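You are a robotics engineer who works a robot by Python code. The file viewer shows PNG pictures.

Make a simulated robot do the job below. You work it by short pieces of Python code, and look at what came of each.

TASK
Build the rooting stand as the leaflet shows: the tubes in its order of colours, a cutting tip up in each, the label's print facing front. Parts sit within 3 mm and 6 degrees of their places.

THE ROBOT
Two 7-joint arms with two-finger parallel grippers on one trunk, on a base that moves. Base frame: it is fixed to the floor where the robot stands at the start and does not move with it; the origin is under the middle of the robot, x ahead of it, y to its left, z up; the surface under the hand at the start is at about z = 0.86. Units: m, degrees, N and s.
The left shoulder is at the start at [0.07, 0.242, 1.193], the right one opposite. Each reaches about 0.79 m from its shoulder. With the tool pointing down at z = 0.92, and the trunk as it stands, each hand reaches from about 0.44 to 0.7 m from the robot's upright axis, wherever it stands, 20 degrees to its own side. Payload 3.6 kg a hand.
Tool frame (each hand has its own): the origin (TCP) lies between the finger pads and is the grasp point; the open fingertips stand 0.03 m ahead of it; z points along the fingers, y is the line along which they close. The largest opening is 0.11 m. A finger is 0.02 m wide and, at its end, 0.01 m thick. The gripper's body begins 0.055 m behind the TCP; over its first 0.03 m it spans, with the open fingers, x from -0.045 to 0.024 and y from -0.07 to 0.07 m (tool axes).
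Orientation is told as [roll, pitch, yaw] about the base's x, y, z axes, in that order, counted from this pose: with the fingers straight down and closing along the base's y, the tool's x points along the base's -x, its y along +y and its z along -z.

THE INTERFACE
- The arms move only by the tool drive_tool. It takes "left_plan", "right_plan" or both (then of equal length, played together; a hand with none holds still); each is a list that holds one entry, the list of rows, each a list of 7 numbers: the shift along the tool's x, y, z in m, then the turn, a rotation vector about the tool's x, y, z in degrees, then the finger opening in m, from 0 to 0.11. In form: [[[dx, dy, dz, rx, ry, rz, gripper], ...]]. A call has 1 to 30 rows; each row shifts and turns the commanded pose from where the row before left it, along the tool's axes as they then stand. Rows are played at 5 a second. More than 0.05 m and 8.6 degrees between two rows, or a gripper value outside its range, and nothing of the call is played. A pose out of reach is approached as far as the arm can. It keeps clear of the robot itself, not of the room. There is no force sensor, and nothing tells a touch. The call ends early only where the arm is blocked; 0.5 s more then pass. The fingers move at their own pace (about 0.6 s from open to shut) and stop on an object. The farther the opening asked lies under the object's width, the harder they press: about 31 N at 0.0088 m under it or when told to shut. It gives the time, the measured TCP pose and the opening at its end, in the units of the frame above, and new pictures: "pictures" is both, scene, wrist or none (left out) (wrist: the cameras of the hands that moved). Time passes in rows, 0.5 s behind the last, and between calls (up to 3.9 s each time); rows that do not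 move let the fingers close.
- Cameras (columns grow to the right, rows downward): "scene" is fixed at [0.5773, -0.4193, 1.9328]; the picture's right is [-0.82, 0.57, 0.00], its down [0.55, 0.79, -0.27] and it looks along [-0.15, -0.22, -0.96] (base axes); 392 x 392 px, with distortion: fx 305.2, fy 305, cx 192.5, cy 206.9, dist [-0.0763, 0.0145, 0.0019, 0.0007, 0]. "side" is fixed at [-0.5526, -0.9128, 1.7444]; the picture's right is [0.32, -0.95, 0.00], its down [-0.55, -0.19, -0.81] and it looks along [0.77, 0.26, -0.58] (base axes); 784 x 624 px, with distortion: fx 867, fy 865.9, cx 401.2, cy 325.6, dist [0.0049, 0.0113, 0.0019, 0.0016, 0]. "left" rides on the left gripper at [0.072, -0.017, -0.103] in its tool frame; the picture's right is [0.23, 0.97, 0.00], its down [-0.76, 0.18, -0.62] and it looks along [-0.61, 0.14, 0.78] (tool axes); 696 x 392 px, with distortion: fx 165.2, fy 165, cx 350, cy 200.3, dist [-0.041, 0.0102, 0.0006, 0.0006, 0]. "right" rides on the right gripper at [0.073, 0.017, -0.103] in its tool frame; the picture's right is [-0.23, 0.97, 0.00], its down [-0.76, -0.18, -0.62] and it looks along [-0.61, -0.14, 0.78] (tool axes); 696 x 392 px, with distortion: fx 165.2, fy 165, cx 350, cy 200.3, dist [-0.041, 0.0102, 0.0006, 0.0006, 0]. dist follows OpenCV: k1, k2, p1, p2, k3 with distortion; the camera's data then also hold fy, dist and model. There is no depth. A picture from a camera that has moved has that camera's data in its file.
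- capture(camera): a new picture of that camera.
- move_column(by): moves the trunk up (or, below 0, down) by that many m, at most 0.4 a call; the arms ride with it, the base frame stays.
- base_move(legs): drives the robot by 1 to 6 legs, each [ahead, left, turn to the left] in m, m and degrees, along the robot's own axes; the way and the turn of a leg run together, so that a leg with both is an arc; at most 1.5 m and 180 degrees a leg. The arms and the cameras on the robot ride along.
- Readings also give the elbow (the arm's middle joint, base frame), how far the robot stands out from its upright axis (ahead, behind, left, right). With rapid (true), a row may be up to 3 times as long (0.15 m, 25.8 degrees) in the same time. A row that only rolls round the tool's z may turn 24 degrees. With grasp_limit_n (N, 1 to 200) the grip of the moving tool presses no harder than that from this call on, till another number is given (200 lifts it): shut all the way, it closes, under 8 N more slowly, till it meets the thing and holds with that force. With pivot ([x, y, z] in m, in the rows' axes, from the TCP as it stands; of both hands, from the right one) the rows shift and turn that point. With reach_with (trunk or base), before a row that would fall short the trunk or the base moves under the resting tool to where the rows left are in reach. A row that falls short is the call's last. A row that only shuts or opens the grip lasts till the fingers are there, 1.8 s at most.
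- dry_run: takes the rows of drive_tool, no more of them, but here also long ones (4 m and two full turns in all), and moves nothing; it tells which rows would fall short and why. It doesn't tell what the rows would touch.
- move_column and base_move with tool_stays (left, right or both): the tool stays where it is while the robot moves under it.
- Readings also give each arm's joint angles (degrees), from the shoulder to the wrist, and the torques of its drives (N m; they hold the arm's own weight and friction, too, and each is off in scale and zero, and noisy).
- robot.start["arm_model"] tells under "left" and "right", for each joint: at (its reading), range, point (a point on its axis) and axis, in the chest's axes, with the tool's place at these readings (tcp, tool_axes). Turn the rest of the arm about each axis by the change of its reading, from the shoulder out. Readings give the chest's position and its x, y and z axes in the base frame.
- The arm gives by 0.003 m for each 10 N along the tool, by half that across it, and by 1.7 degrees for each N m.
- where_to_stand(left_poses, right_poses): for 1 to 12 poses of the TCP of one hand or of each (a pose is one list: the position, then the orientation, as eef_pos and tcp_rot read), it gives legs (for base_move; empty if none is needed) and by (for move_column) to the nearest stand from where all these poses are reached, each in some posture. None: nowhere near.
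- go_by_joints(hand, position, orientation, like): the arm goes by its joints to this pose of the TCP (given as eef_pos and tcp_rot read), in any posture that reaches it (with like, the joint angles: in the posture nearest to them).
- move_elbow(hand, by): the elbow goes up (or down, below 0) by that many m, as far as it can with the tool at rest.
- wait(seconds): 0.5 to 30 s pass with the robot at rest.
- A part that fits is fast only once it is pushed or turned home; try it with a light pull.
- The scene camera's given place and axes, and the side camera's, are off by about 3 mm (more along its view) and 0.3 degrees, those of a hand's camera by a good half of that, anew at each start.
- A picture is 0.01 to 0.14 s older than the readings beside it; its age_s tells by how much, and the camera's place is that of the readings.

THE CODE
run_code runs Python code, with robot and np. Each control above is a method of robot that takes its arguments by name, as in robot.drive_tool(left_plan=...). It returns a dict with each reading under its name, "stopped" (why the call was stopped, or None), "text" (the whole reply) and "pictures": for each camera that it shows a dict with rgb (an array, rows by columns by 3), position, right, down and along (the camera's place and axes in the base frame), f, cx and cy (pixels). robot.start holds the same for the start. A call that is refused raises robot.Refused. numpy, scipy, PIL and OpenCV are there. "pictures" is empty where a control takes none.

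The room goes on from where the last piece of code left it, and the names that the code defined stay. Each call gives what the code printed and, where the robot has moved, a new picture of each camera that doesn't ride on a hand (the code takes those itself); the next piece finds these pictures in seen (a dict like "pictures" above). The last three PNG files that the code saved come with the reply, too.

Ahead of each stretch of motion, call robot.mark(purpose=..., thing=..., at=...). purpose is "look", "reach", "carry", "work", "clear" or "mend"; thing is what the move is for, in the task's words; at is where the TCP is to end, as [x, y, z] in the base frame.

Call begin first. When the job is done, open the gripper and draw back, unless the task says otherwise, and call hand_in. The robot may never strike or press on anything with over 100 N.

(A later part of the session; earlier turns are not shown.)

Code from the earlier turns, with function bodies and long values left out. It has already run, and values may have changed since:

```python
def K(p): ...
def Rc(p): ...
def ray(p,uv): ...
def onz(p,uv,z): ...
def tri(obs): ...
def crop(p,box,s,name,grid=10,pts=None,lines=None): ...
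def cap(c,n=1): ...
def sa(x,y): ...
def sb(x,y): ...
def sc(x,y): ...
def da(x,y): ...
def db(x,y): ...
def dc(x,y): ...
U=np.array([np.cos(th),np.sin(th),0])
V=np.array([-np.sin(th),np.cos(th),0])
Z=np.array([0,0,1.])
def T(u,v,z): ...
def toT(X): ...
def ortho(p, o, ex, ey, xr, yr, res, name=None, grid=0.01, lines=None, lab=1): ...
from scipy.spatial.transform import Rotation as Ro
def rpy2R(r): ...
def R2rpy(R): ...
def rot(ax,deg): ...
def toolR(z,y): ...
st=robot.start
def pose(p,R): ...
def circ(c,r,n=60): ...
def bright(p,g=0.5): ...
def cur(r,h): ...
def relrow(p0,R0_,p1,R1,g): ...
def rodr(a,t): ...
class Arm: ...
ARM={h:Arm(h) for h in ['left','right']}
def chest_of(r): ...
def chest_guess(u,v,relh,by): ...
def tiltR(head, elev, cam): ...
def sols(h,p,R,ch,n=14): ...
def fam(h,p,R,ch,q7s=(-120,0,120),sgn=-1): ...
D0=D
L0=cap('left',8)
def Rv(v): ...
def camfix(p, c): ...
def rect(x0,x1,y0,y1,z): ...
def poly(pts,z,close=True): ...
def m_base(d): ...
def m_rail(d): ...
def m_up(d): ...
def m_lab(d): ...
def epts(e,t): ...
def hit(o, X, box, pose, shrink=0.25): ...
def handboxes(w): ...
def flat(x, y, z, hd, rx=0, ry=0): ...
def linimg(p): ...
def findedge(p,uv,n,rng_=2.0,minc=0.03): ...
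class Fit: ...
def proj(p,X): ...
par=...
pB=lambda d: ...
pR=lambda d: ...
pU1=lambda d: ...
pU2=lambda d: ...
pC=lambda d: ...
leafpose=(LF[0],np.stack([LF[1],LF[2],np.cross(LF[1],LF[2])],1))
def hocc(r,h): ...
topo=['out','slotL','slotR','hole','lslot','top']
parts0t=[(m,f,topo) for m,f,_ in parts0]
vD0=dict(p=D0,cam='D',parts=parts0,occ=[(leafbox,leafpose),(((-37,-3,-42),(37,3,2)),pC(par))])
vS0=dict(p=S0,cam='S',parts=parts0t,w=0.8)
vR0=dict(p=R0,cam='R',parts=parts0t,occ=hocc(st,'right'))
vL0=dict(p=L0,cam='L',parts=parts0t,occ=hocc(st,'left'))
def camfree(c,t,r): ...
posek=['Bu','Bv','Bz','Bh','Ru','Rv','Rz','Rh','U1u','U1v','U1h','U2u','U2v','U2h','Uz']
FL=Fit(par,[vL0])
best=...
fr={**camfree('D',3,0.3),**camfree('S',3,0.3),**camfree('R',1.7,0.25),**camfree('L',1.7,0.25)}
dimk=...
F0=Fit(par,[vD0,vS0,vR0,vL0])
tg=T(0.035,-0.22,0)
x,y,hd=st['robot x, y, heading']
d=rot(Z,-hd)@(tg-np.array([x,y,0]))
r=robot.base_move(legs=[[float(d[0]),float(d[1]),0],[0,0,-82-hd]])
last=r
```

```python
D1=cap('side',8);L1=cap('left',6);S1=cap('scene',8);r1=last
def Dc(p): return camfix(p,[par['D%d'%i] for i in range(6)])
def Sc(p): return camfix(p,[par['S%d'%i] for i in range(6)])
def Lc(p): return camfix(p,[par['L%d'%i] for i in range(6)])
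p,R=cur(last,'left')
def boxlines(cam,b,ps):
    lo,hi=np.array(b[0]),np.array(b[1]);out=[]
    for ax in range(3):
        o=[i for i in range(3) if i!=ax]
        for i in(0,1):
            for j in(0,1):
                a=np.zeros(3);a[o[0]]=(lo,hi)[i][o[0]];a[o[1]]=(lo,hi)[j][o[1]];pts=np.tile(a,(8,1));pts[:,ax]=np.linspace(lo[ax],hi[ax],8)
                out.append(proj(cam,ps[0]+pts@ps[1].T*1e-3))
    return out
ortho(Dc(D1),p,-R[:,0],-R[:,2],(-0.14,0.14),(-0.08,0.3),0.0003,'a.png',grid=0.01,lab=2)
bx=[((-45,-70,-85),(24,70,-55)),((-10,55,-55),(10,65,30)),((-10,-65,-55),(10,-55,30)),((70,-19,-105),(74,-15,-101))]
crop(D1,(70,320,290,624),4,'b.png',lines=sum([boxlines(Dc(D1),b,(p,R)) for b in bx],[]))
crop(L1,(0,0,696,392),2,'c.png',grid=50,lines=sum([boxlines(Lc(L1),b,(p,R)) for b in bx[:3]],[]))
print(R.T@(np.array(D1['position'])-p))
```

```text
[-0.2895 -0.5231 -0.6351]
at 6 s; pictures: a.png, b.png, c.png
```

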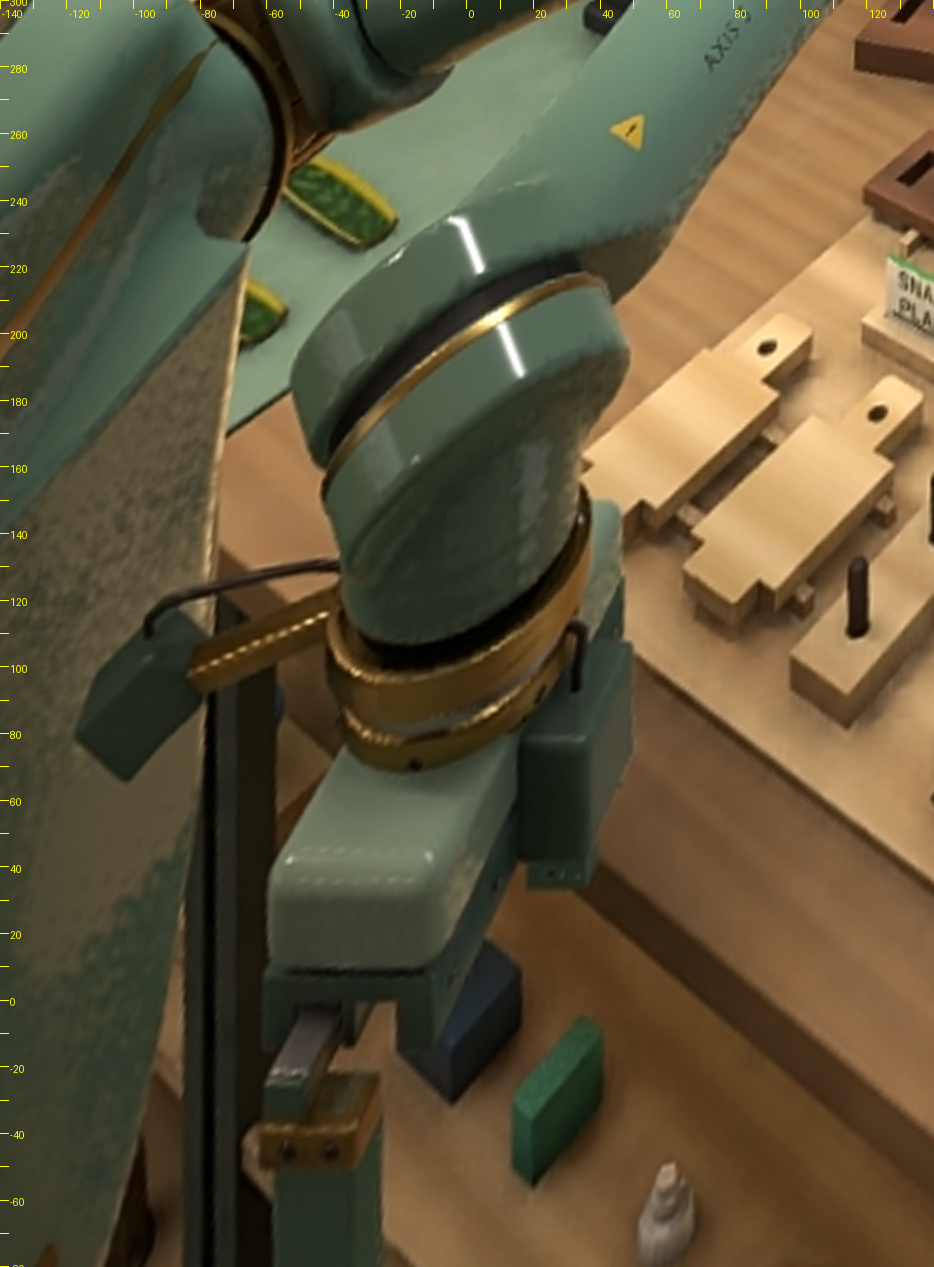

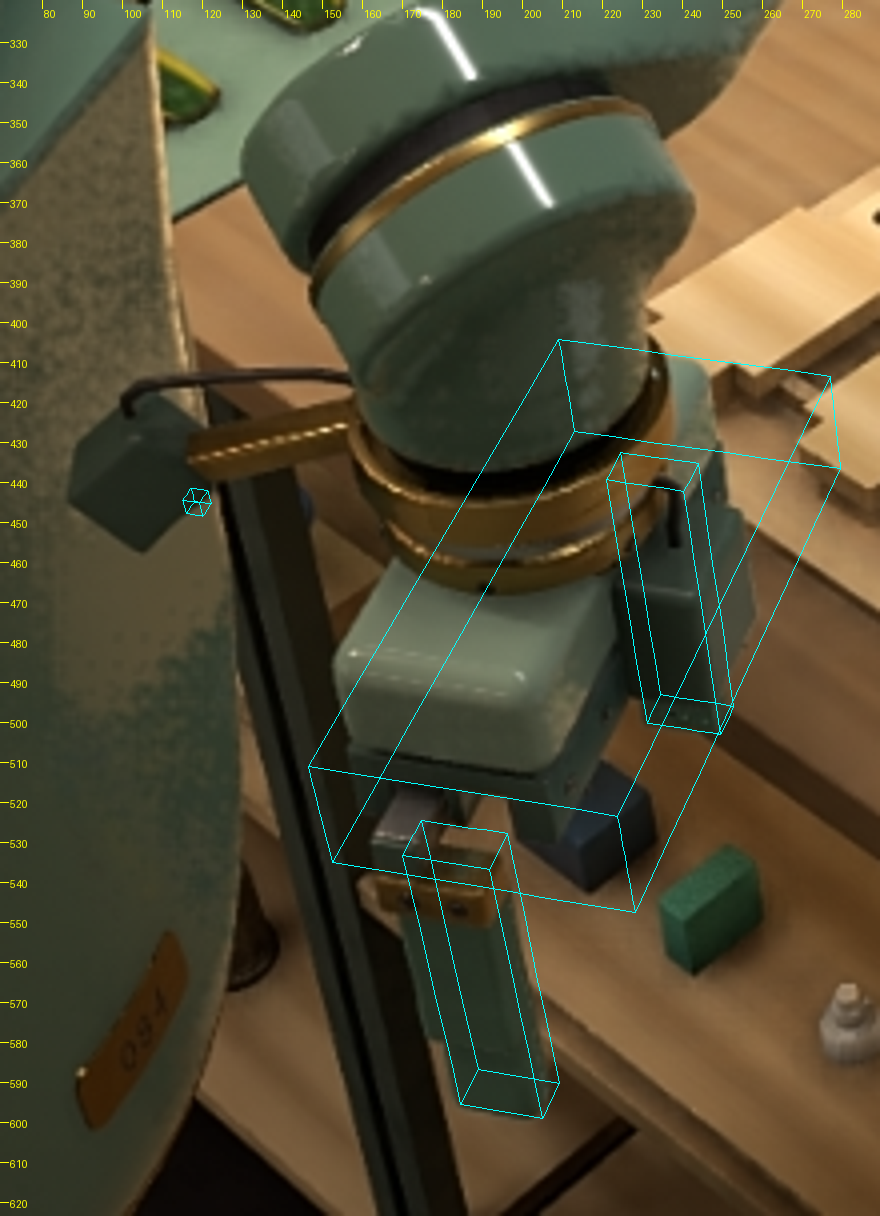

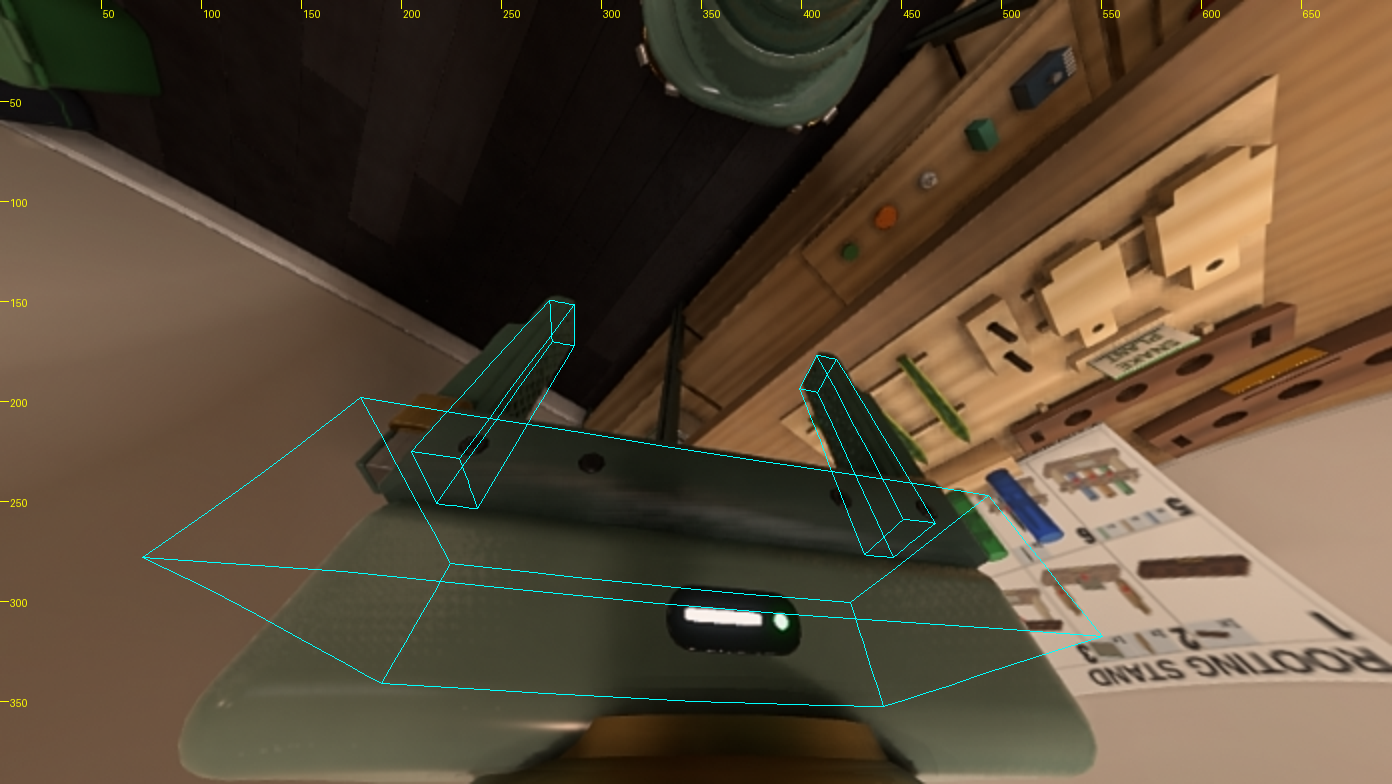

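```python
from scipy.spatial.transform import Slerp
from scipy.interpolate import BSpline
def handboxes(w):
    w=w*500
    B=[((-26,-66,-85),(25.5,66,-53)),((-28,-68,-200),(28,68,-80))]
    for s in(-1,1):
        for (x,t,z0,z1) in((11.5,11.5,-5,31.5),(14,18,-60,8)):
            ys=sorted([s*(w-1.2),s*(w+t)]);B.append(((-x,ys[0],z0),(x,ys[1],z1)))
    return B
def path(wps,vmax=0.04,wmax=7.5,blend=0.06,nmin=2,ease=True):
    """wps: list of (p,R,g), first = start. Corners are rounded. Returns list of poses (one per row)."""
    P_=[np.array(w[0],float) for w in wps];Rs=Ro.from_matrix([w[1] for w in wps]);G=[w[2] for w in wps]
    seg=[max(np.linalg.norm(P_[i+1]-P_[i])/vmax,np.degrees((Rs[i].inv()*Rs[i+1]).magnitude())/wmax,1e-3) for i in range(len(wps)-1)]
    s=np.r_[0,np.cumsum(seg)];sl=Slerp(s,Rs);tot=s[-1]
    def raw(t):
        t=np.clip(t,0,tot);return np.stack([np.interp(t,s,[p[k] for p in P_]) for k in range(3)],-1),sl(t)
    n=max(nmin,int(np.ceil(tot+(1.6 if ease else 0))))
    v=np.ones(n)
    if ease and n>=4: v[0]=0.45;v[-1]=0.3;v[-2]=0.7
    elif ease and n==3: v[0]=0.7;v[-1]=0.5
    ts=np.cumsum(v)/v.sum()*tot;out=[]
    for t in ts:
        hw=min(blend/vmax,t,tot-t)
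        tt=t+hw*np.linspace(-1,1,21);ww=1-np.abs(np.linspace(-1,1,21))+1e-6
        pp,rr=raw(tt);out.append(((pp*ww[:,None]).sum(0)/ww.sum(),rr.mean(weights=ww).as_matrix(),float(np.interp(t,s,G))))
    return out
def rows_of(start,poses):
    rows=[];p0,Rp=start
    for p,R,g in poses: rows.append([float(x) for x in relrow(p0,Rp,p,R,g)]);p0,Rp=p,R
    return rows
ENV={'leaf':(((-2,-2,-2),(423,305,2)),leafpose),'wall':(((-2000,970,0),(2000,1100,2000)),flat(0,0,0,0)),'table':(((-600,330,830),(1500,970,860)),flat(0,0,0,0)),
 'tray':(((170,393,850),(650,735,866)),flat(0,0,0,0)),'tubes':(((462,675,860),(628,710,1008)),flat(0,0,0,0)),'tblock':(((448,665,860),(645,720,908)),flat(0,0,0,0)),
 'pegs':(((383,436,860),(394,503,918)),flat(0,0,0,0)),'pblock':(((368,416,860),(410,524,886)),flat(0,0,0,0)),'label':(((251,588,860),(323,596,914)),flat(0,0,0,0)),'rail':(((169,647,860),(429,708,889)),flat(0,0,0,0))}
def boxpts(lo,hi,st=10):
    g=[np.linspace(lo[i],hi[i],max(2,int((hi[i]-lo[i])/st)+1)) for i in range(3)];X=np.stack(np.meshgrid(*g),-1).reshape(-1,3)
    on=np.zeros(len(X),bool)
    for i in range(3):on|=(X[:,i]==lo[i])|(X[:,i]==hi[i])
    return X[on]
def handpts(g):
    w=g*500;P_={'body':np.r_[boxpts((-24,-66,-108),(24,66,-55)),boxpts((-45,-22,-105),(-24,22,-55)),boxpts((-40,-40,-190),(40,40,-108))],'cam':boxpts((66,-38,-132),(103,2,-90))}
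    P_['fing']=np.concatenate([boxpts((-x,min(s*w,s*(w+t)),z0),(x,max(s*w,s*(w+t)),z1),5) for s in(-1,1) for (x,t,z0,z1) in((10,10,5,30),(12,16,-55,5))])
    return P_
def bdist(X,box,ps):
    Xl=(X-ps[0])@ps[1]*1e3;lo,hi=np.array(box[0]),np.array(box[1]);q=np.maximum(lo-Xl,Xl-hi)
    return np.linalg.norm(np.maximum(q,0),axis=1)+np.minimum(q.max(1),0)
def clearance(poses,held=None,skip=(),lim=25,arm=True,q0=None):
    res={};A=ARM['left'];ch=chest_of(last);q=np.radians(last['left_joint angles'] if q0 is None else q0);mm=[]
    for i,(p,R,g) in enumerate(poses):
        H={k:p+X@R.T*1e-3 for k,X in handpts(g).items()};rad={}
        if held is not None:H['held']=p+held@R.T*1e-3
        if arm:
            q,e=A.ik(ch[1].T@(p-ch[0]),ch[1].T@R,q,it=12,null=0.15);pts=ch[0]+A.fk(q)[2]@ch[1].T;mm.append((A.margin(q).min(),e))
            H['fore']=np.linspace(pts[3],pts[5],8);rad['fore']=58;H['upper']=np.linspace(pts[1],pts[3],6);rad['upper']=62
        for k,X in H.items():
            for n,(b,ps) in ENV.items():
                if n in skip:continue
                d=bdist(X,b,ps).min()-rad.get(k,0)
                if d<lim and d<res.get((k,n),(1e9,))[0]:res[(k,n)]=(round(float(d),1),i)
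    print('rows',len(poses),'near:',res)
    if arm:print(' min margin %.0f, max err %.4f, end q'%(min(m[0] for m in mm),max(m[1] for m in mm)),np.degrees(q).round())
    return np.degrees(q)
CMD=[*cur(last,'left'),0.11]
def dry(poses):
    r=robot.dry_run(left_plan=[rows_of(CMD[:2],poses)]);print('dry:',r['text'][:400]);return r
LOG=[]
def go(poses,**kw):
    global last,CMD
    for k in range(0,len(poses),30):
        ps=poses[k:k+30];r=robot.drive_tool(left_plan=[rows_of(CMD[:2],ps)],**kw);last=r;CMD=list(ps[-1]);LOG.append((r,CMD))
        p,R=cur(r,'left');dp=(p-CMD[0])*1e3;dr=np.degrees(Ro.from_matrix(R@CMD[1].T).as_rotvec())
        print('t=%.1f'%r['time_s'],'stopped:',r['stopped'],'| tcpT',(toT(p)*1e3).round(1),'err',toT(dp).round(1),toT(dr).round(2),'w',r['left_width'],'q',r['left_joint angles'],'tq',r['left_joint torques'],'el',toT(r['left_elbow']).round(2),'chest z',r['chest position'][2])
        if r['stopped'] or np.linalg.norm(dp)>8: print(r['text'][:600]);break
    return r
def shot(n=4):
    p=cap('left',n);p['tcp']=cur(last,'left');p['w']=last['left_width'];return p
def hview(p,parts,jit=None,occ=(),**kw):
    v=dict(p=p,cam='L',parts=parts,occ=[(b,p['tcp']) for b in handboxes(p['w'])]+list(occ),**kw)
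    if jit:
        v['jit']=jit
        for i in range(6):par.setdefault(jit+str(i),0.)
    return v
def jitfree(j,t=0.2,r=0.06): return {j+str(i):(0,t if i<3 else r) for i in range(6)}
L1['tcp']=cur(last,'left');L1['w']=0.11
labocc=(((-37,-3,-42),(37,3,2)),flat(592,-287,914,0))
vL1=hview(L1,parts0t,'j1_',occ=[labocc]);vL0['jit']='j0_'
for i in range(6):par['j0_%d'%i]=0.
par.update(bL=259,bW=90,bH=23.5,rL=259,rW=60,rH=11.5,ut=11.6)
fr.update(jitfree('j1_'));fr.update(jitfree('j0_'))
F0=Fit(par,[vD0,vS0,vR0,vL0,vL1]);F0.run(fr,ranges=(3,2,1.5))
F0.draw(4,(490,50,696,250),6,'a.png')
Rpick=tiltR(-U,55,'up')
gU=T(0.476,-0.308,0.883)-0.018*Rpick[:,2]
pre=gU-0.05*Rpick[:,2]+0.015*Z
ps=path([CMD,(T(0.42,-0.40,1.06),Slerp([0,1],Ro.from_matrix([CMD[1],Rpick]))(0.65).as_matrix(),0.09),(pre,Rpick,0.076)])
clearance(ps);dry(ps)
```

```text
D0=-0.08(1.69) D1=-1.27(1.41) D2=2.81(1.76) D3=0.20(0.05) D4=-0.07(0.08) D5=0.17(0.06) S0=-0.75(2.56) S1=1.38(2.54) S2=-0.02(1.77) S3=-0.17(0.15) S4=0.08(0.14) S5=0.07(0.10) R0=-1.69(1.17) R1=0.52(1.20) R2=0.20(1.05) R3=0.22(0.13) R4=-0.01(0.13) R5=-0.09(0.10) L0=1.01(0.69) L1=-0.38(0.86) L2=-0.44(1.03) L3=-0.25(0.06) L4=-0.00(0.07) L5=0.27(0.08) Bu=834.61(1.58) Bv=-156.20(1.49) Bz=882.22(1.38) Bh=15.88(0.13) Ru=678.02(1.33) Rv=-298.33(1.26) Rz=888.54(1.34) Rh=-0.10(0.10) U1u=434.18(0.91) U1v=-217.74(0.88) U1h=-0.21(0.10) U2u=433.98(0.94) U2v=-307.62(0.91) U2h=-0.16(0.10) Uz=883.02(1.33) bL=259.00(0.56) bW=90.28(0.34) bH=22.90(0.23) sw=13.06(0.23) sl=39.98(0.55) hp=57.93(0.13) hr=15.54(0.10) ll=71.00(1.50) lw=6.15(0.30) lb=-33.58(0.20) rL=259.06(0.45) rW=59.78(0.22) rH=17.95(0.25) rsw=13.02(0.14) rsl=30.37(0.30) rhr=15.52(0.07) uw=63.65(0.12) uh=79.61(0.19) ut=11.12(0.13) tw=39.65(0.14) tl=14.82(0.11) vw=29.54(0.11) vl=39.67(0.17) ph=17.73(0.16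) pr=5.12(0.08) sa=107.88(0.18) j1_0=-0.01(0.20) j1_1=0.04(0.20) j1_2=-0.05(0.20) j1_3=-0.01(0.05) j1_4=-0.01(0.05) j1_5=-0.03(0.05) j0_0=0.02(0.20) j0_1=-0.04(0.20) j0_2=0.04(0.20) j0_3=-0.00(0.05) j0_4=0.01(0.05) j0_5=0.05(0.05)
views: [(953, 0.08), (406, 0.2), (304, 0.12), (566, 0.07), (682, 0.14)]
rows 14 near: {('fing', 'pegs'): (24.0, 12)}
 min margin 13, max err 0.0026, end q [ 85.  89. -93. 111. 149. -98. 106.]
dry: every row is in reach
at 6 s; pictures: scene, side, a.png
```

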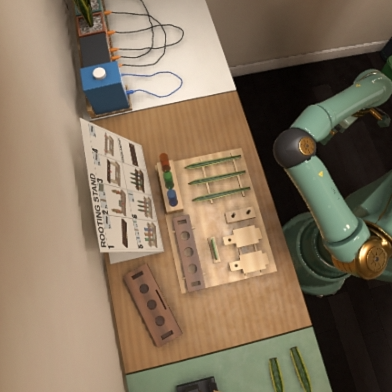

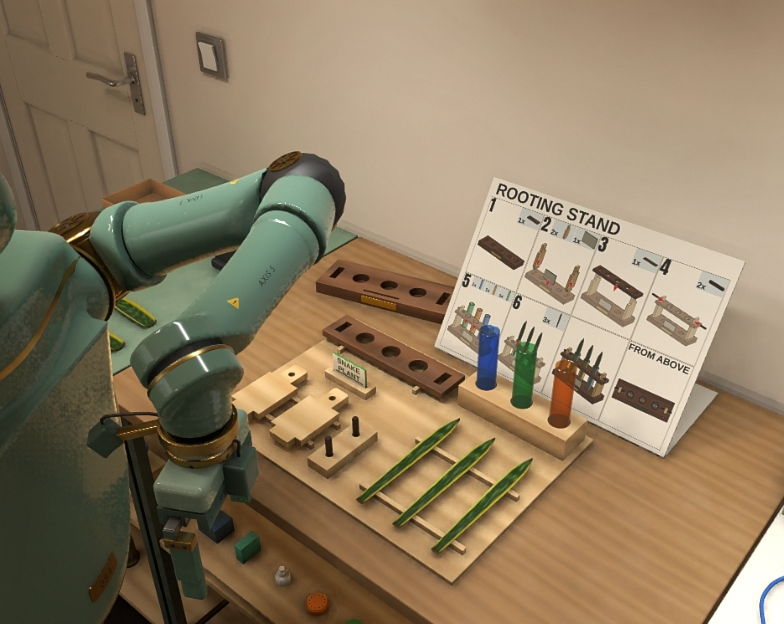

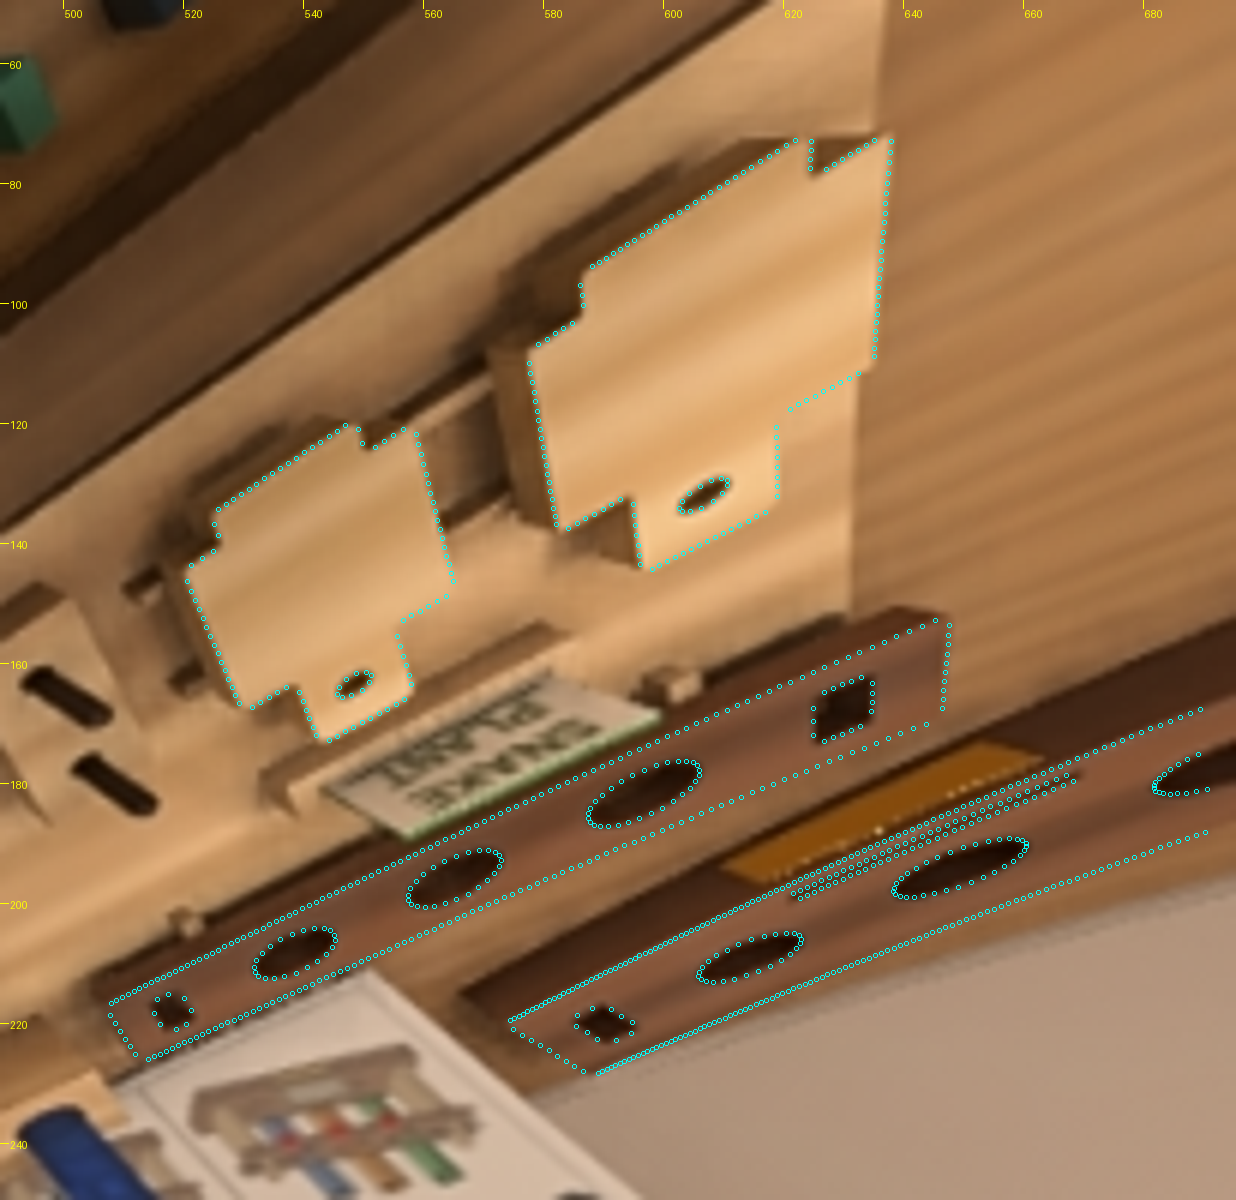

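```python
par['rH']=11.5;fr.pop('rH')
robot.mark(purpose='reach',thing='first upright',at=list(gU))
go(ps)
L2=shot();D2=cap('side',4)
vL2=hview(L2,parts0t,'j2_',occ=[labocc]);fr.update(jitfree('j2_'))
Fit(par,[vL2]).draw(0,(150,0,560,260),3.3,'a.png')
```

```text
t=9.5 stopped: None | tcpT [ 515.9 -308.2  953.5] err [ 0.9 -0.2 -0.2] [ 0.25 -0.1  -0.07] w 0.0758 q [98.8, 89.4, -106.7, 111.1, 149.2, -98.1, 106.1] tq [4.77, -0.82, 8.71, 0.98, 0.63, 0.03, 0.06] el [ 0.56 -0.03  1.19] chest z 1.1971
at 10 s; pictures: scene, side, a.png
```

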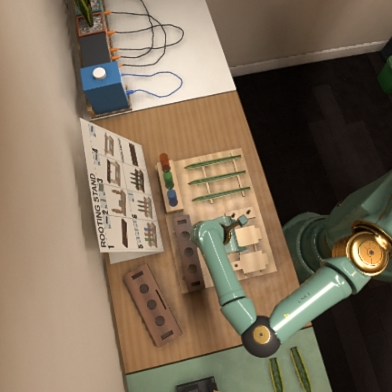

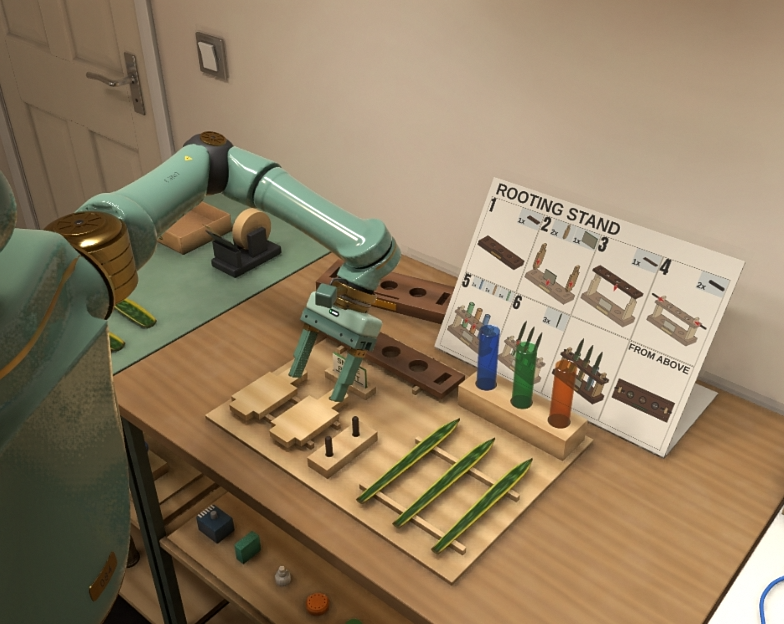

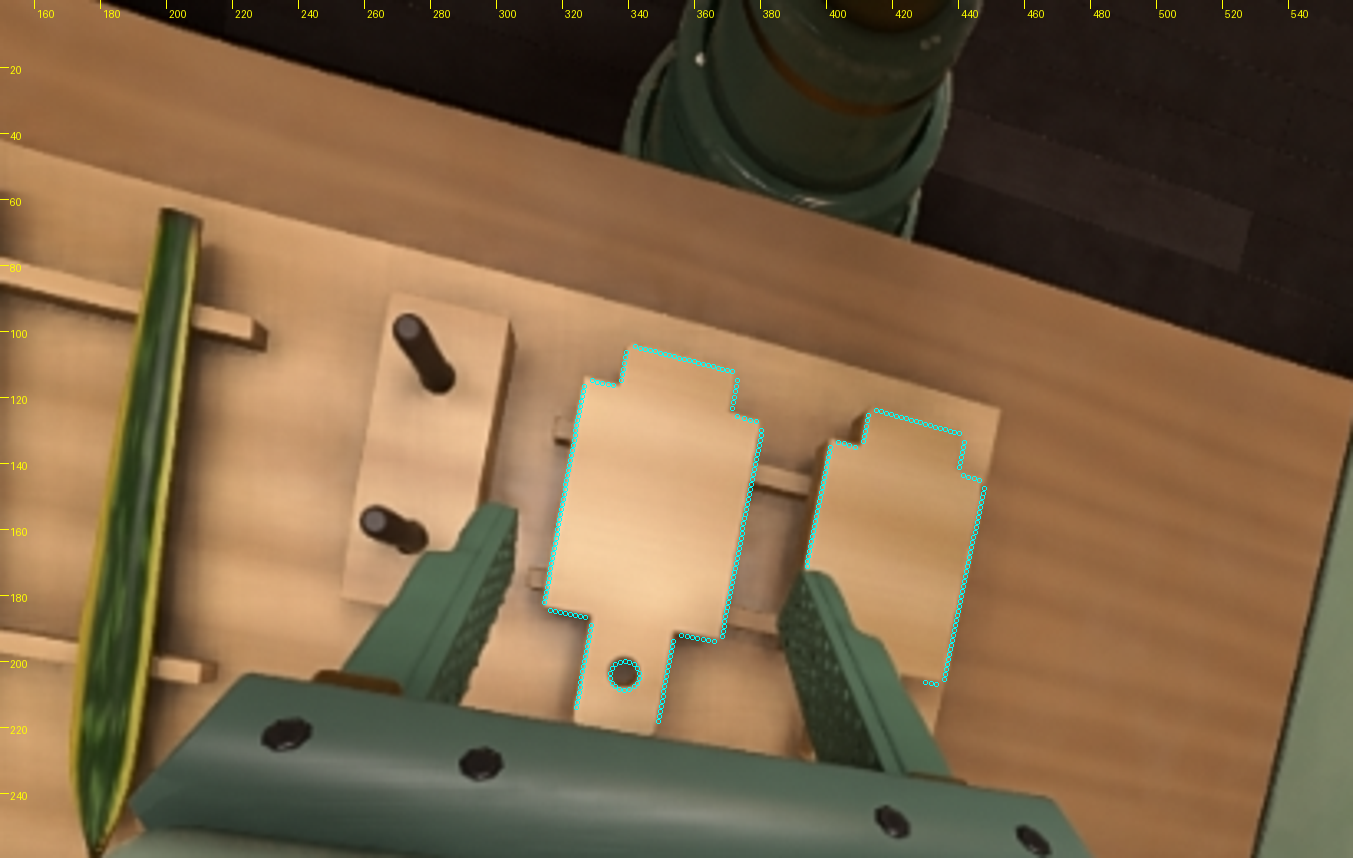

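```python
def m_board(d): return rect(-d['oW']/2,d['oW']/2,0,d['oL'],0),['top']*4,[]
def m_sup(d):
    E=[];B=[]
    for y in(d['su1'],d['su2']):
        E+=rect(d['sx0'],d['sx1'],y-d['sW']/2,y+d['sW']/2,0);B.append(((d['sx0'],y-d['sW']/2,-8),(d['sx1'],y+d['sW']/2,0)))
    return E,['top']*8,B
par.update(oW=478,oL=343,Ou=395,Ov=-408,Oz=866,Oh=-0.1,su1=448.5,su2=503,sx0=176,sx1=347,sW=7,Pz=876.5)
pO=lambda d:flat(d['Ou'],d['Ov'],d['Oz'],d['Oh'])
pSup=lambda d:flat(0,0,d['Pz'],d['Oh'])
F0=Fit(par,[vD0,vS0,vR0,vL0,vL1,vL2]);F0.run(fr,ranges=(2,1.5))
def a3(x,y): return (150+x/3.3-.5,y/3.3-.5)
X,e=tri([(Lc(L2),a3(1000,409)),(Dc(D0),da(33,692)),(Lc(L0),(1043/5-.5,297/5-.5)),(Lc(L1),(490+(886+0)/6-.5,37.3))][:3]);print('board corner',toT(X)*1e3,e)
for n,a,b in [('peg near top',a3(407,327),da(769,824)),('peg far top',a3(373,519),da(932,705)),('peg near base',a3(438,376),da(776,928)),('peg far base',a3(410,537),da(935,808))]:
    X,e=tri([(Lc(L2),a),(Dc(D0),b)]);print(n,toT(X)*1e3,e)
ortho(Lc(L2),[0,0,0.8765],-V,U,(0.16,0.43),(0.38,0.56),0.0002,'a.png')
p,R=cur(last,'left')
bx=[((-10,37.9,5),(10,47.9,30)),((-10,-47.9,5),(10,-37.9,30))]
crop(D2,(280,310,380,410),10,'b.png',lines=sum([boxlines(Dc(D2),b,(p,R)) for b in bx],[]))
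crop(L2,(250,140,450,250),6,'c.png',lines=sum([boxlines(Lc(L2),b,(p,R)) for b in bx],[]))
```

```text
D0=-0.95(1.53) D1=-1.06(1.34) D2=2.03(1.45) D3=0.16(0.04) D4=-0.01(0.08) D5=0.26(0.05) S0=-0.67(2.54) S1=1.06(2.53) S2=0.61(1.67) S3=-0.10(0.14) S4=0.12(0.14) S5=0.16(0.09) R0=-2.27(1.09) R1=0.10(1.14) R2=-0.15(0.66) R3=0.28(0.13) R4=-0.10(0.13) R5=-0.04(0.10) L0=0.33(0.59) L1=-0.32(0.70) L2=-1.14(0.60) L3=-0.23(0.06) L4=-0.07(0.06) L5=0.38(0.07) Bu=833.81(1.01) Bv=-158.10(1.22) Bz=882.04(0.79) Bh=15.77(0.11) Ru=677.06(0.84) Rv=-299.89(1.00) Rz=888.53(0.72) Rh=-0.20(0.09) U1u=433.51(0.58) U1v=-218.87(0.71) U1h=-0.31(0.09) U2u=433.15(0.61) U2v=-308.73(0.71) U2h=-0.27(0.08) Uz=883.13(0.70) bL=259.08(0.50) bW=90.14(0.32) bH=22.89(0.23) sw=13.05(0.23) sl=39.87(0.55) hp=57.91(0.10) hr=15.53(0.10) ll=71.00(1.50) lw=6.17(0.30) lb=-33.53(0.19) rL=258.88(0.32) rW=59.56(0.20) rsw=13.01(0.14) rsl=30.32(0.29) rhr=15.51(0.07) uw=63.61(0.09) uh=79.47(0.13) ut=11.13(0.13) tw=39.53(0.12) tl=14.82(0.09) vw=29.47(0.09) vl=39.68(0.15) ph=17.74(0.13) pr=5.20(0.07) sa=107.84(0.13) j1_0=-0.12(0.19) j1_1=-0.02(0.20) j1_2=0.05(0.19) j1_3=-0.02(0.05) j1_4=-0.05(0.04) j1_5=-0.09(0.05) j0_0=-0.01(0.19) j0_1=-0.09(0.20) j0_2=0.10(0.19) j0_3=0.01(0.05) j0_4=0.04(0.05) j0_5=0.07(0.05) j2_0=0.14(0.18) j2_1=0.11(0.19) j2_2=-0.16(0.18) j2_3=0.00(0.06) j2_4=0.01(0.05) j2_5=0.04(0.05)
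views: [(936, 0.09), (406, 0.19), (303, 0.12), (572, 0.07), (682, 0.13), (225, 0.15)]
board corner [ 394.3764 -169.9594  866.423 ] [array([0.2, 0.4]), array([0.1, 0. ]), array([-0.2, -0.5])]
peg near top [ 442.7606 -388.677   917.5083] [array([ 0.1, -0.1]), array([ 0.1, -0. ])]
peg far top [ 497.3008 -389.2114  917.7399] [array([-0.1,  0.1]), array([-0.1,  0. ])]
peg near base [ 442.267  -389.028   884.9478] [array([ 0.1, -0. ]), array([ 0.1, -0. ])]
peg far base [ 497.2198 -389.2224  884.8032] [array([ 0.2, -0.1]), array([ 0.2, -0. ])]
at 10 s; pictures: a.png, b.png, c.png
```

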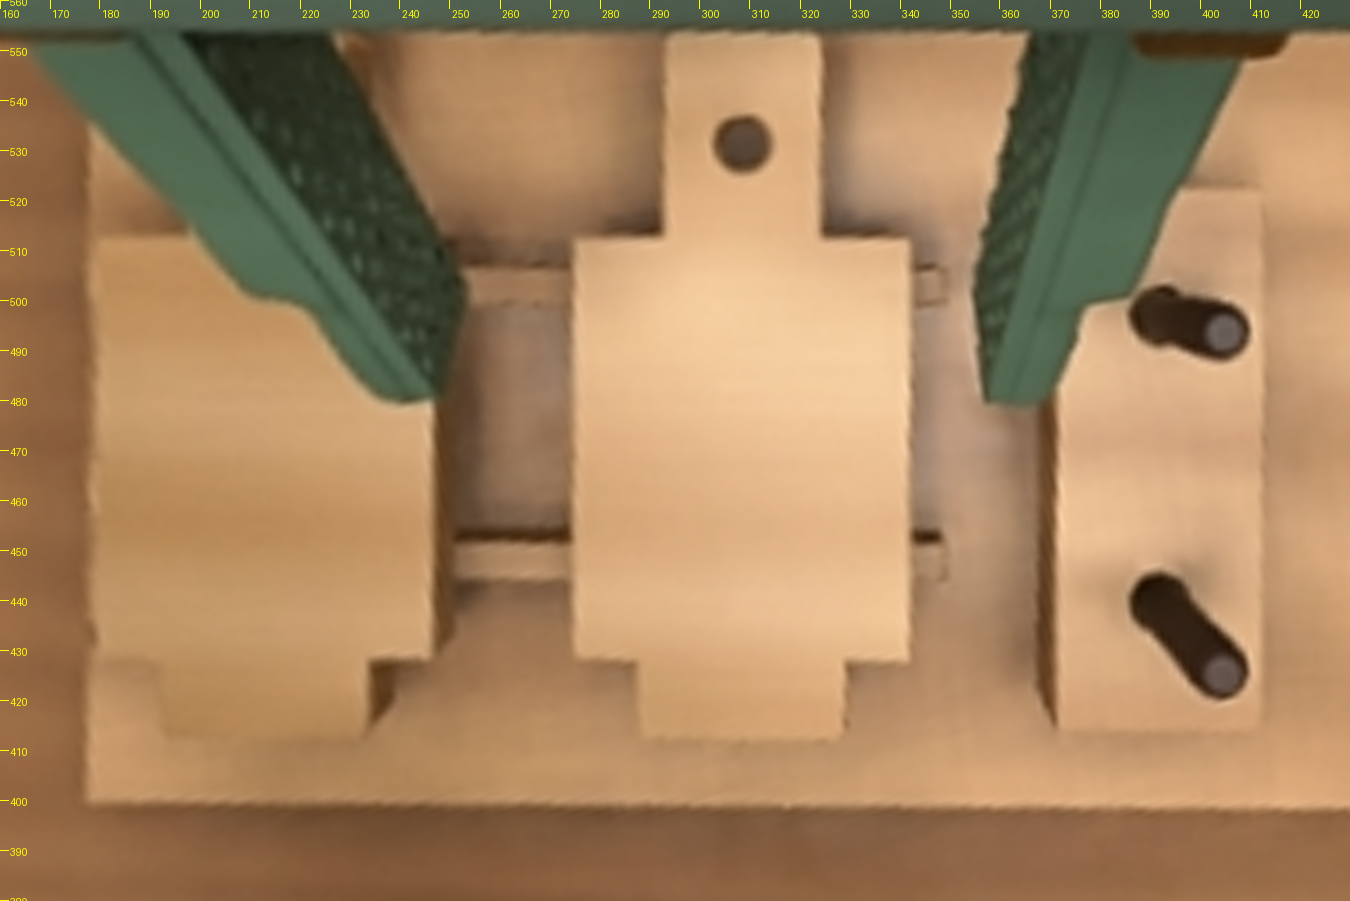

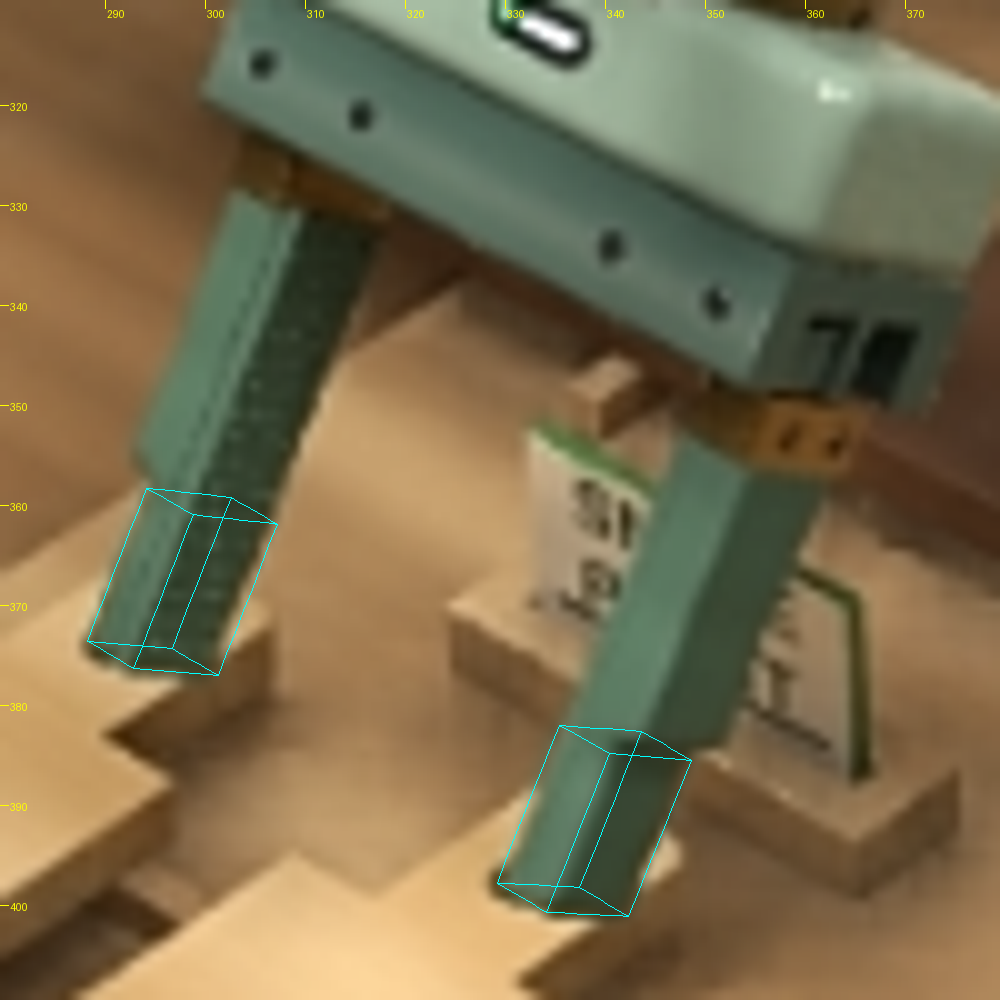

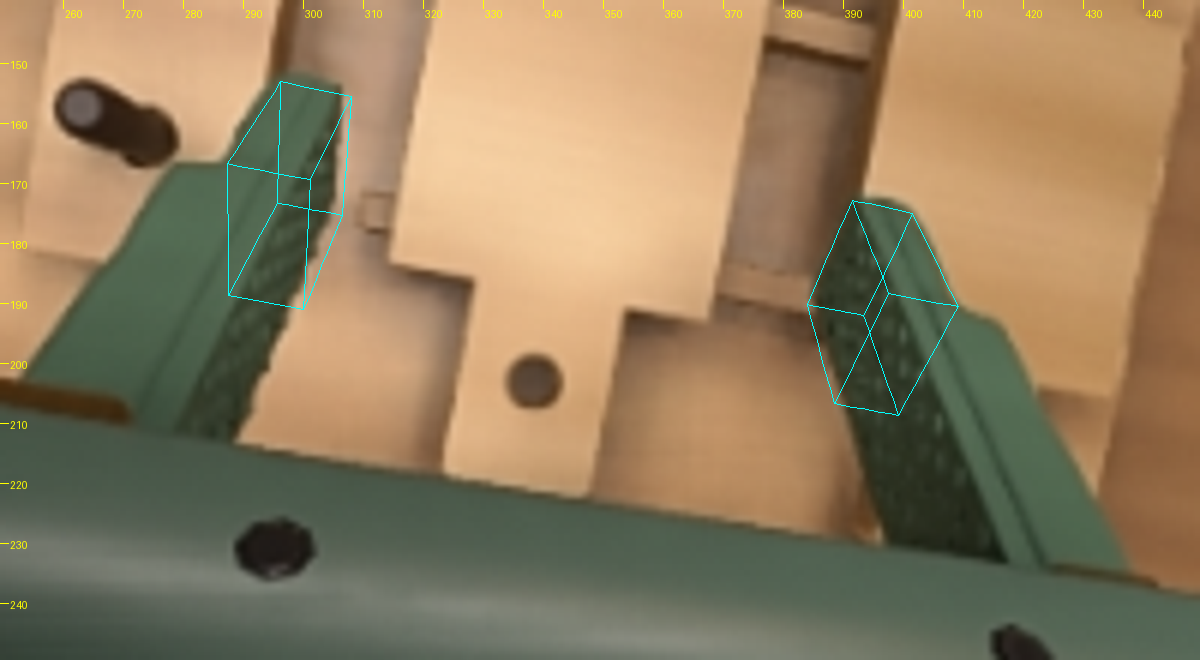

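```python
def sync():
    global CMD
    p,R=cur(last,'left');CMD=[p,R,CMD[2]]
def hold(g,n=1): return [(CMD[0],CMD[1],g)]*n
def upgrasp(pf):
    p,R=pf(par);Rg=tiltR(-R[:,1],55,'up')
    return p+R@np.array([0,0.060,0.018]),Rg
gU,Rg=upgrasp(pU2);print(toT(gU))
sync()
ps=path([CMD,(gU-0.02*Rg[:,2]+0.004*Z,Rg,0.074),(gU,Rg,0.074)],vmax=0.022,blend=0.015)
clearance(ps,lim=12);
robot.mark(purpose='reach',thing='first upright',at=list(gU))
go(ps)
L3=shot()
vL3=hview(L3,[(m_up,pU1,topo),(m_up,pU2,topo)],'j3_');fr.update(jitfree('j3_'))
Fit(par,[vL3]).draw(0,(200,60,520,260),4,'a.png')
```

```text
[ 0.4931 -0.309   0.9011]
rows 5 near: {('fing', 'tray'): (4.8, 4), ('fing', 'pblock'): (7.3, 4), ('fing', 'table'): (10.8, 4)}
 min margin 16, max err 0.0022, end q [ 75.  86. -92. 112. 140. -86. 101.]
t=10.9 stopped: None | tcpT [ 491.7 -310.9  901.9] err [-1.5 -1.8  0.8] [-0.24  0.2   0.24] w 0.0738 q [92.0, 86.2, -110.3, 112.2, 140.9, -84.1, 99.0] tq [4.52, 2.25, 8.32, 1.81, 0.56, 0.09, 0.07] el [ 0.57 -0.05  1.18] chest z 1.1971
at 11 s; pictures: scene, side, a.png
```

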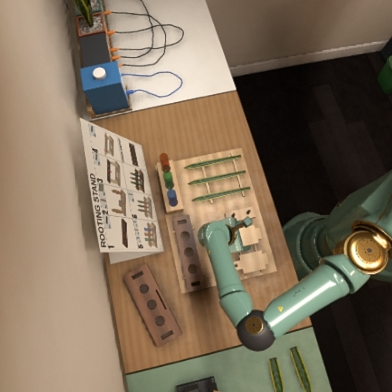

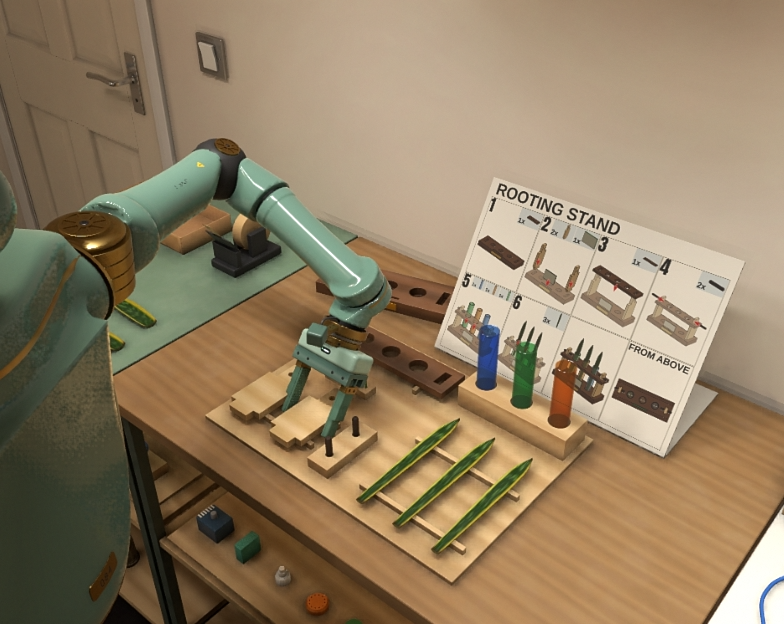

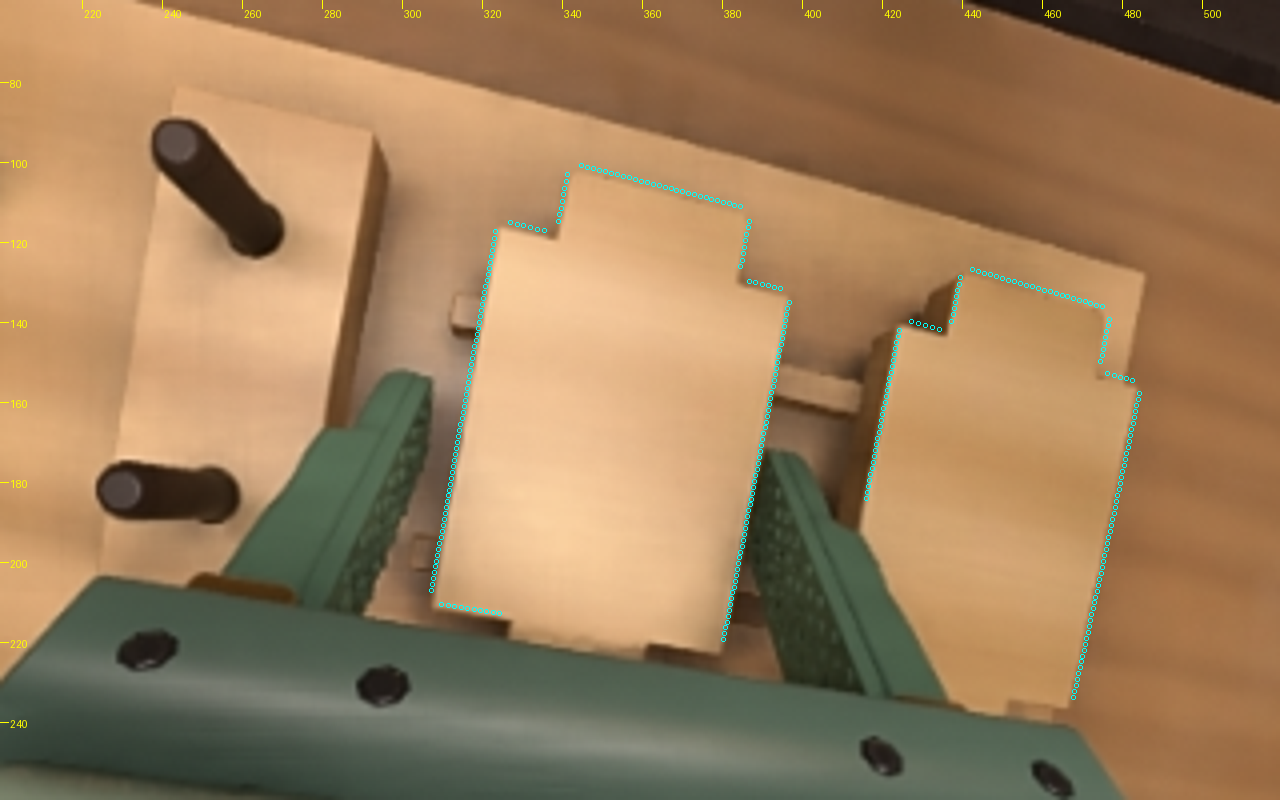

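```python
r=robot.capture(camera='left');print(r.keys());print(r['text'][:900])
def mount(p):
    pp,R=p['tcp'];return R.T@(np.array(p['position'])-pp)*1e3,R.T@Rc(p).T
L0['tcp']=cur(st,'left');L0['w']=0.1098
for p in (L0,L1,L2,L3):
    t,M=mount(p);print(t.round(2),np.degrees(Ro.from_matrix(M).as_rotvec()).round(2),p['position'])
print(r['pictures']['left']['position'],last['left_eef_pos'],last['left_tcp_rot'])
F0=Fit(par,[vD0,vS0,vR0,vL0,vL1,vL2,vL3])
for j in('j0_','j1_','j2_','j3_'):fr.update(jitfree(j,0.5,0.1))
F0.run(fr,ranges=(2.5,1.5))
```

```text
dict_keys(['stopped', 'text', 'taken', 'pictures'])
taken
[  72.65  -16.43 -103.77] [-32.55 -25.72  73.63] [ 0.271  -0.0759  1.2137]
[  73.45  -16.67 -103.63] [-32.45 -25.69  73.73] [-0.094  -0.4899  1.2138]
[  73.41  -15.55 -102.87] [-32.21 -25.98  73.69] [ 0.3556 -0.4934  1.0798]
[  71.76  -15.7  -101.9 ] [-32.46 -25.88  73.79] [ 0.3338 -0.4865  1.0266]
[ 0.3338 -0.4865  1.0266] [0.3394, -0.4724, 0.9019] [-0.3, 35.2, -22.2]
D0=-0.25(1.62) D1=-1.47(1.39) D2=2.14(1.61) D3=0.15(0.05) D4=-0.06(0.08) D5=0.21(0.05) S0=-0.66(2.55) S1=1.34(2.54) S2=0.60(1.73) S3=-0.14(0.14) S4=0.11(0.14) S5=0.10(0.09) R0=-1.78(1.11) R1=-0.02(1.16) R2=0.24(0.76) R3=0.27(0.13) R4=-0.06(0.13) R5=-0.08(0.10) L0=0.74(0.71) L1=-0.44(0.78) L2=-1.02(0.74) L3=-0.22(0.07) L4=-0.04(0.07) L5=0.34(0.08) Bu=834.08(1.17) Bv=-156.94(1.24) Bz=881.34(0.96) Bh=15.86(0.12) Ru=677.40(0.97) Rv=-299.00(1.02) Rz=887.89(0.88) Rh=-0.11(0.09) U1u=433.57(0.70) U1v=-218.24(0.76) U1h=-0.24(0.09) U2u=433.37(0.72) U2v=-308.11(0.77) U2h=-0.22(0.09) Uz=882.48(0.86) bL=259.18(0.53) bW=90.19(0.33) bH=22.91(0.23) sw=13.06(0.23) sl=39.87(0.55) hp=57.94(0.11) hr=15.54(0.10) ll=71.00(1.50) lw=6.17(0.30) lb=-33.56(0.19) rL=258.98(0.38) rW=59.61(0.20) rsw=13.01(0.14) rsl=30.33(0.29)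 rhr=15.52(0.07) uw=63.60(0.10) uh=79.61(0.13) ut=11.14(0.13) tw=39.38(0.10) tl=14.85(0.07) vw=29.50(0.10) vl=39.62(0.15) ph=17.68(0.12) pr=5.20(0.07) sa=107.88(0.15) j1_0=-0.35(0.45) j1_1=0.02(0.46) j1_2=0.08(0.43) j1_3=-0.05(0.07) j1_4=-0.05(0.06) j1_5=-0.13(0.06) j0_0=0.16(0.43) j0_1=-0.34(0.46) j0_2=0.42(0.43) j0_3=-0.01(0.07) j0_4=0.06(0.07) j0_5=0.05(0.06) j2_0=0.41(0.35) j2_1=0.59(0.38) j2_2=0.09(0.34) j2_3=-0.02(0.09) j2_4=-0.05(0.08) j2_5=0.04(0.06) j3_0=-0.16(0.33) j3_1=-0.31(0.37) j3_2=-0.67(0.32) j3_3=0.05(0.08) j3_4=0.04(0.07) j3_5=0.09(0.06)
views: [(937, 0.09), (406, 0.19), (304, 0.11), (572, 0.07), (681, 0.13), (223, 0.13), (246, 0.1)]
at 11 s; pictures: none, as the robot has not moved
```

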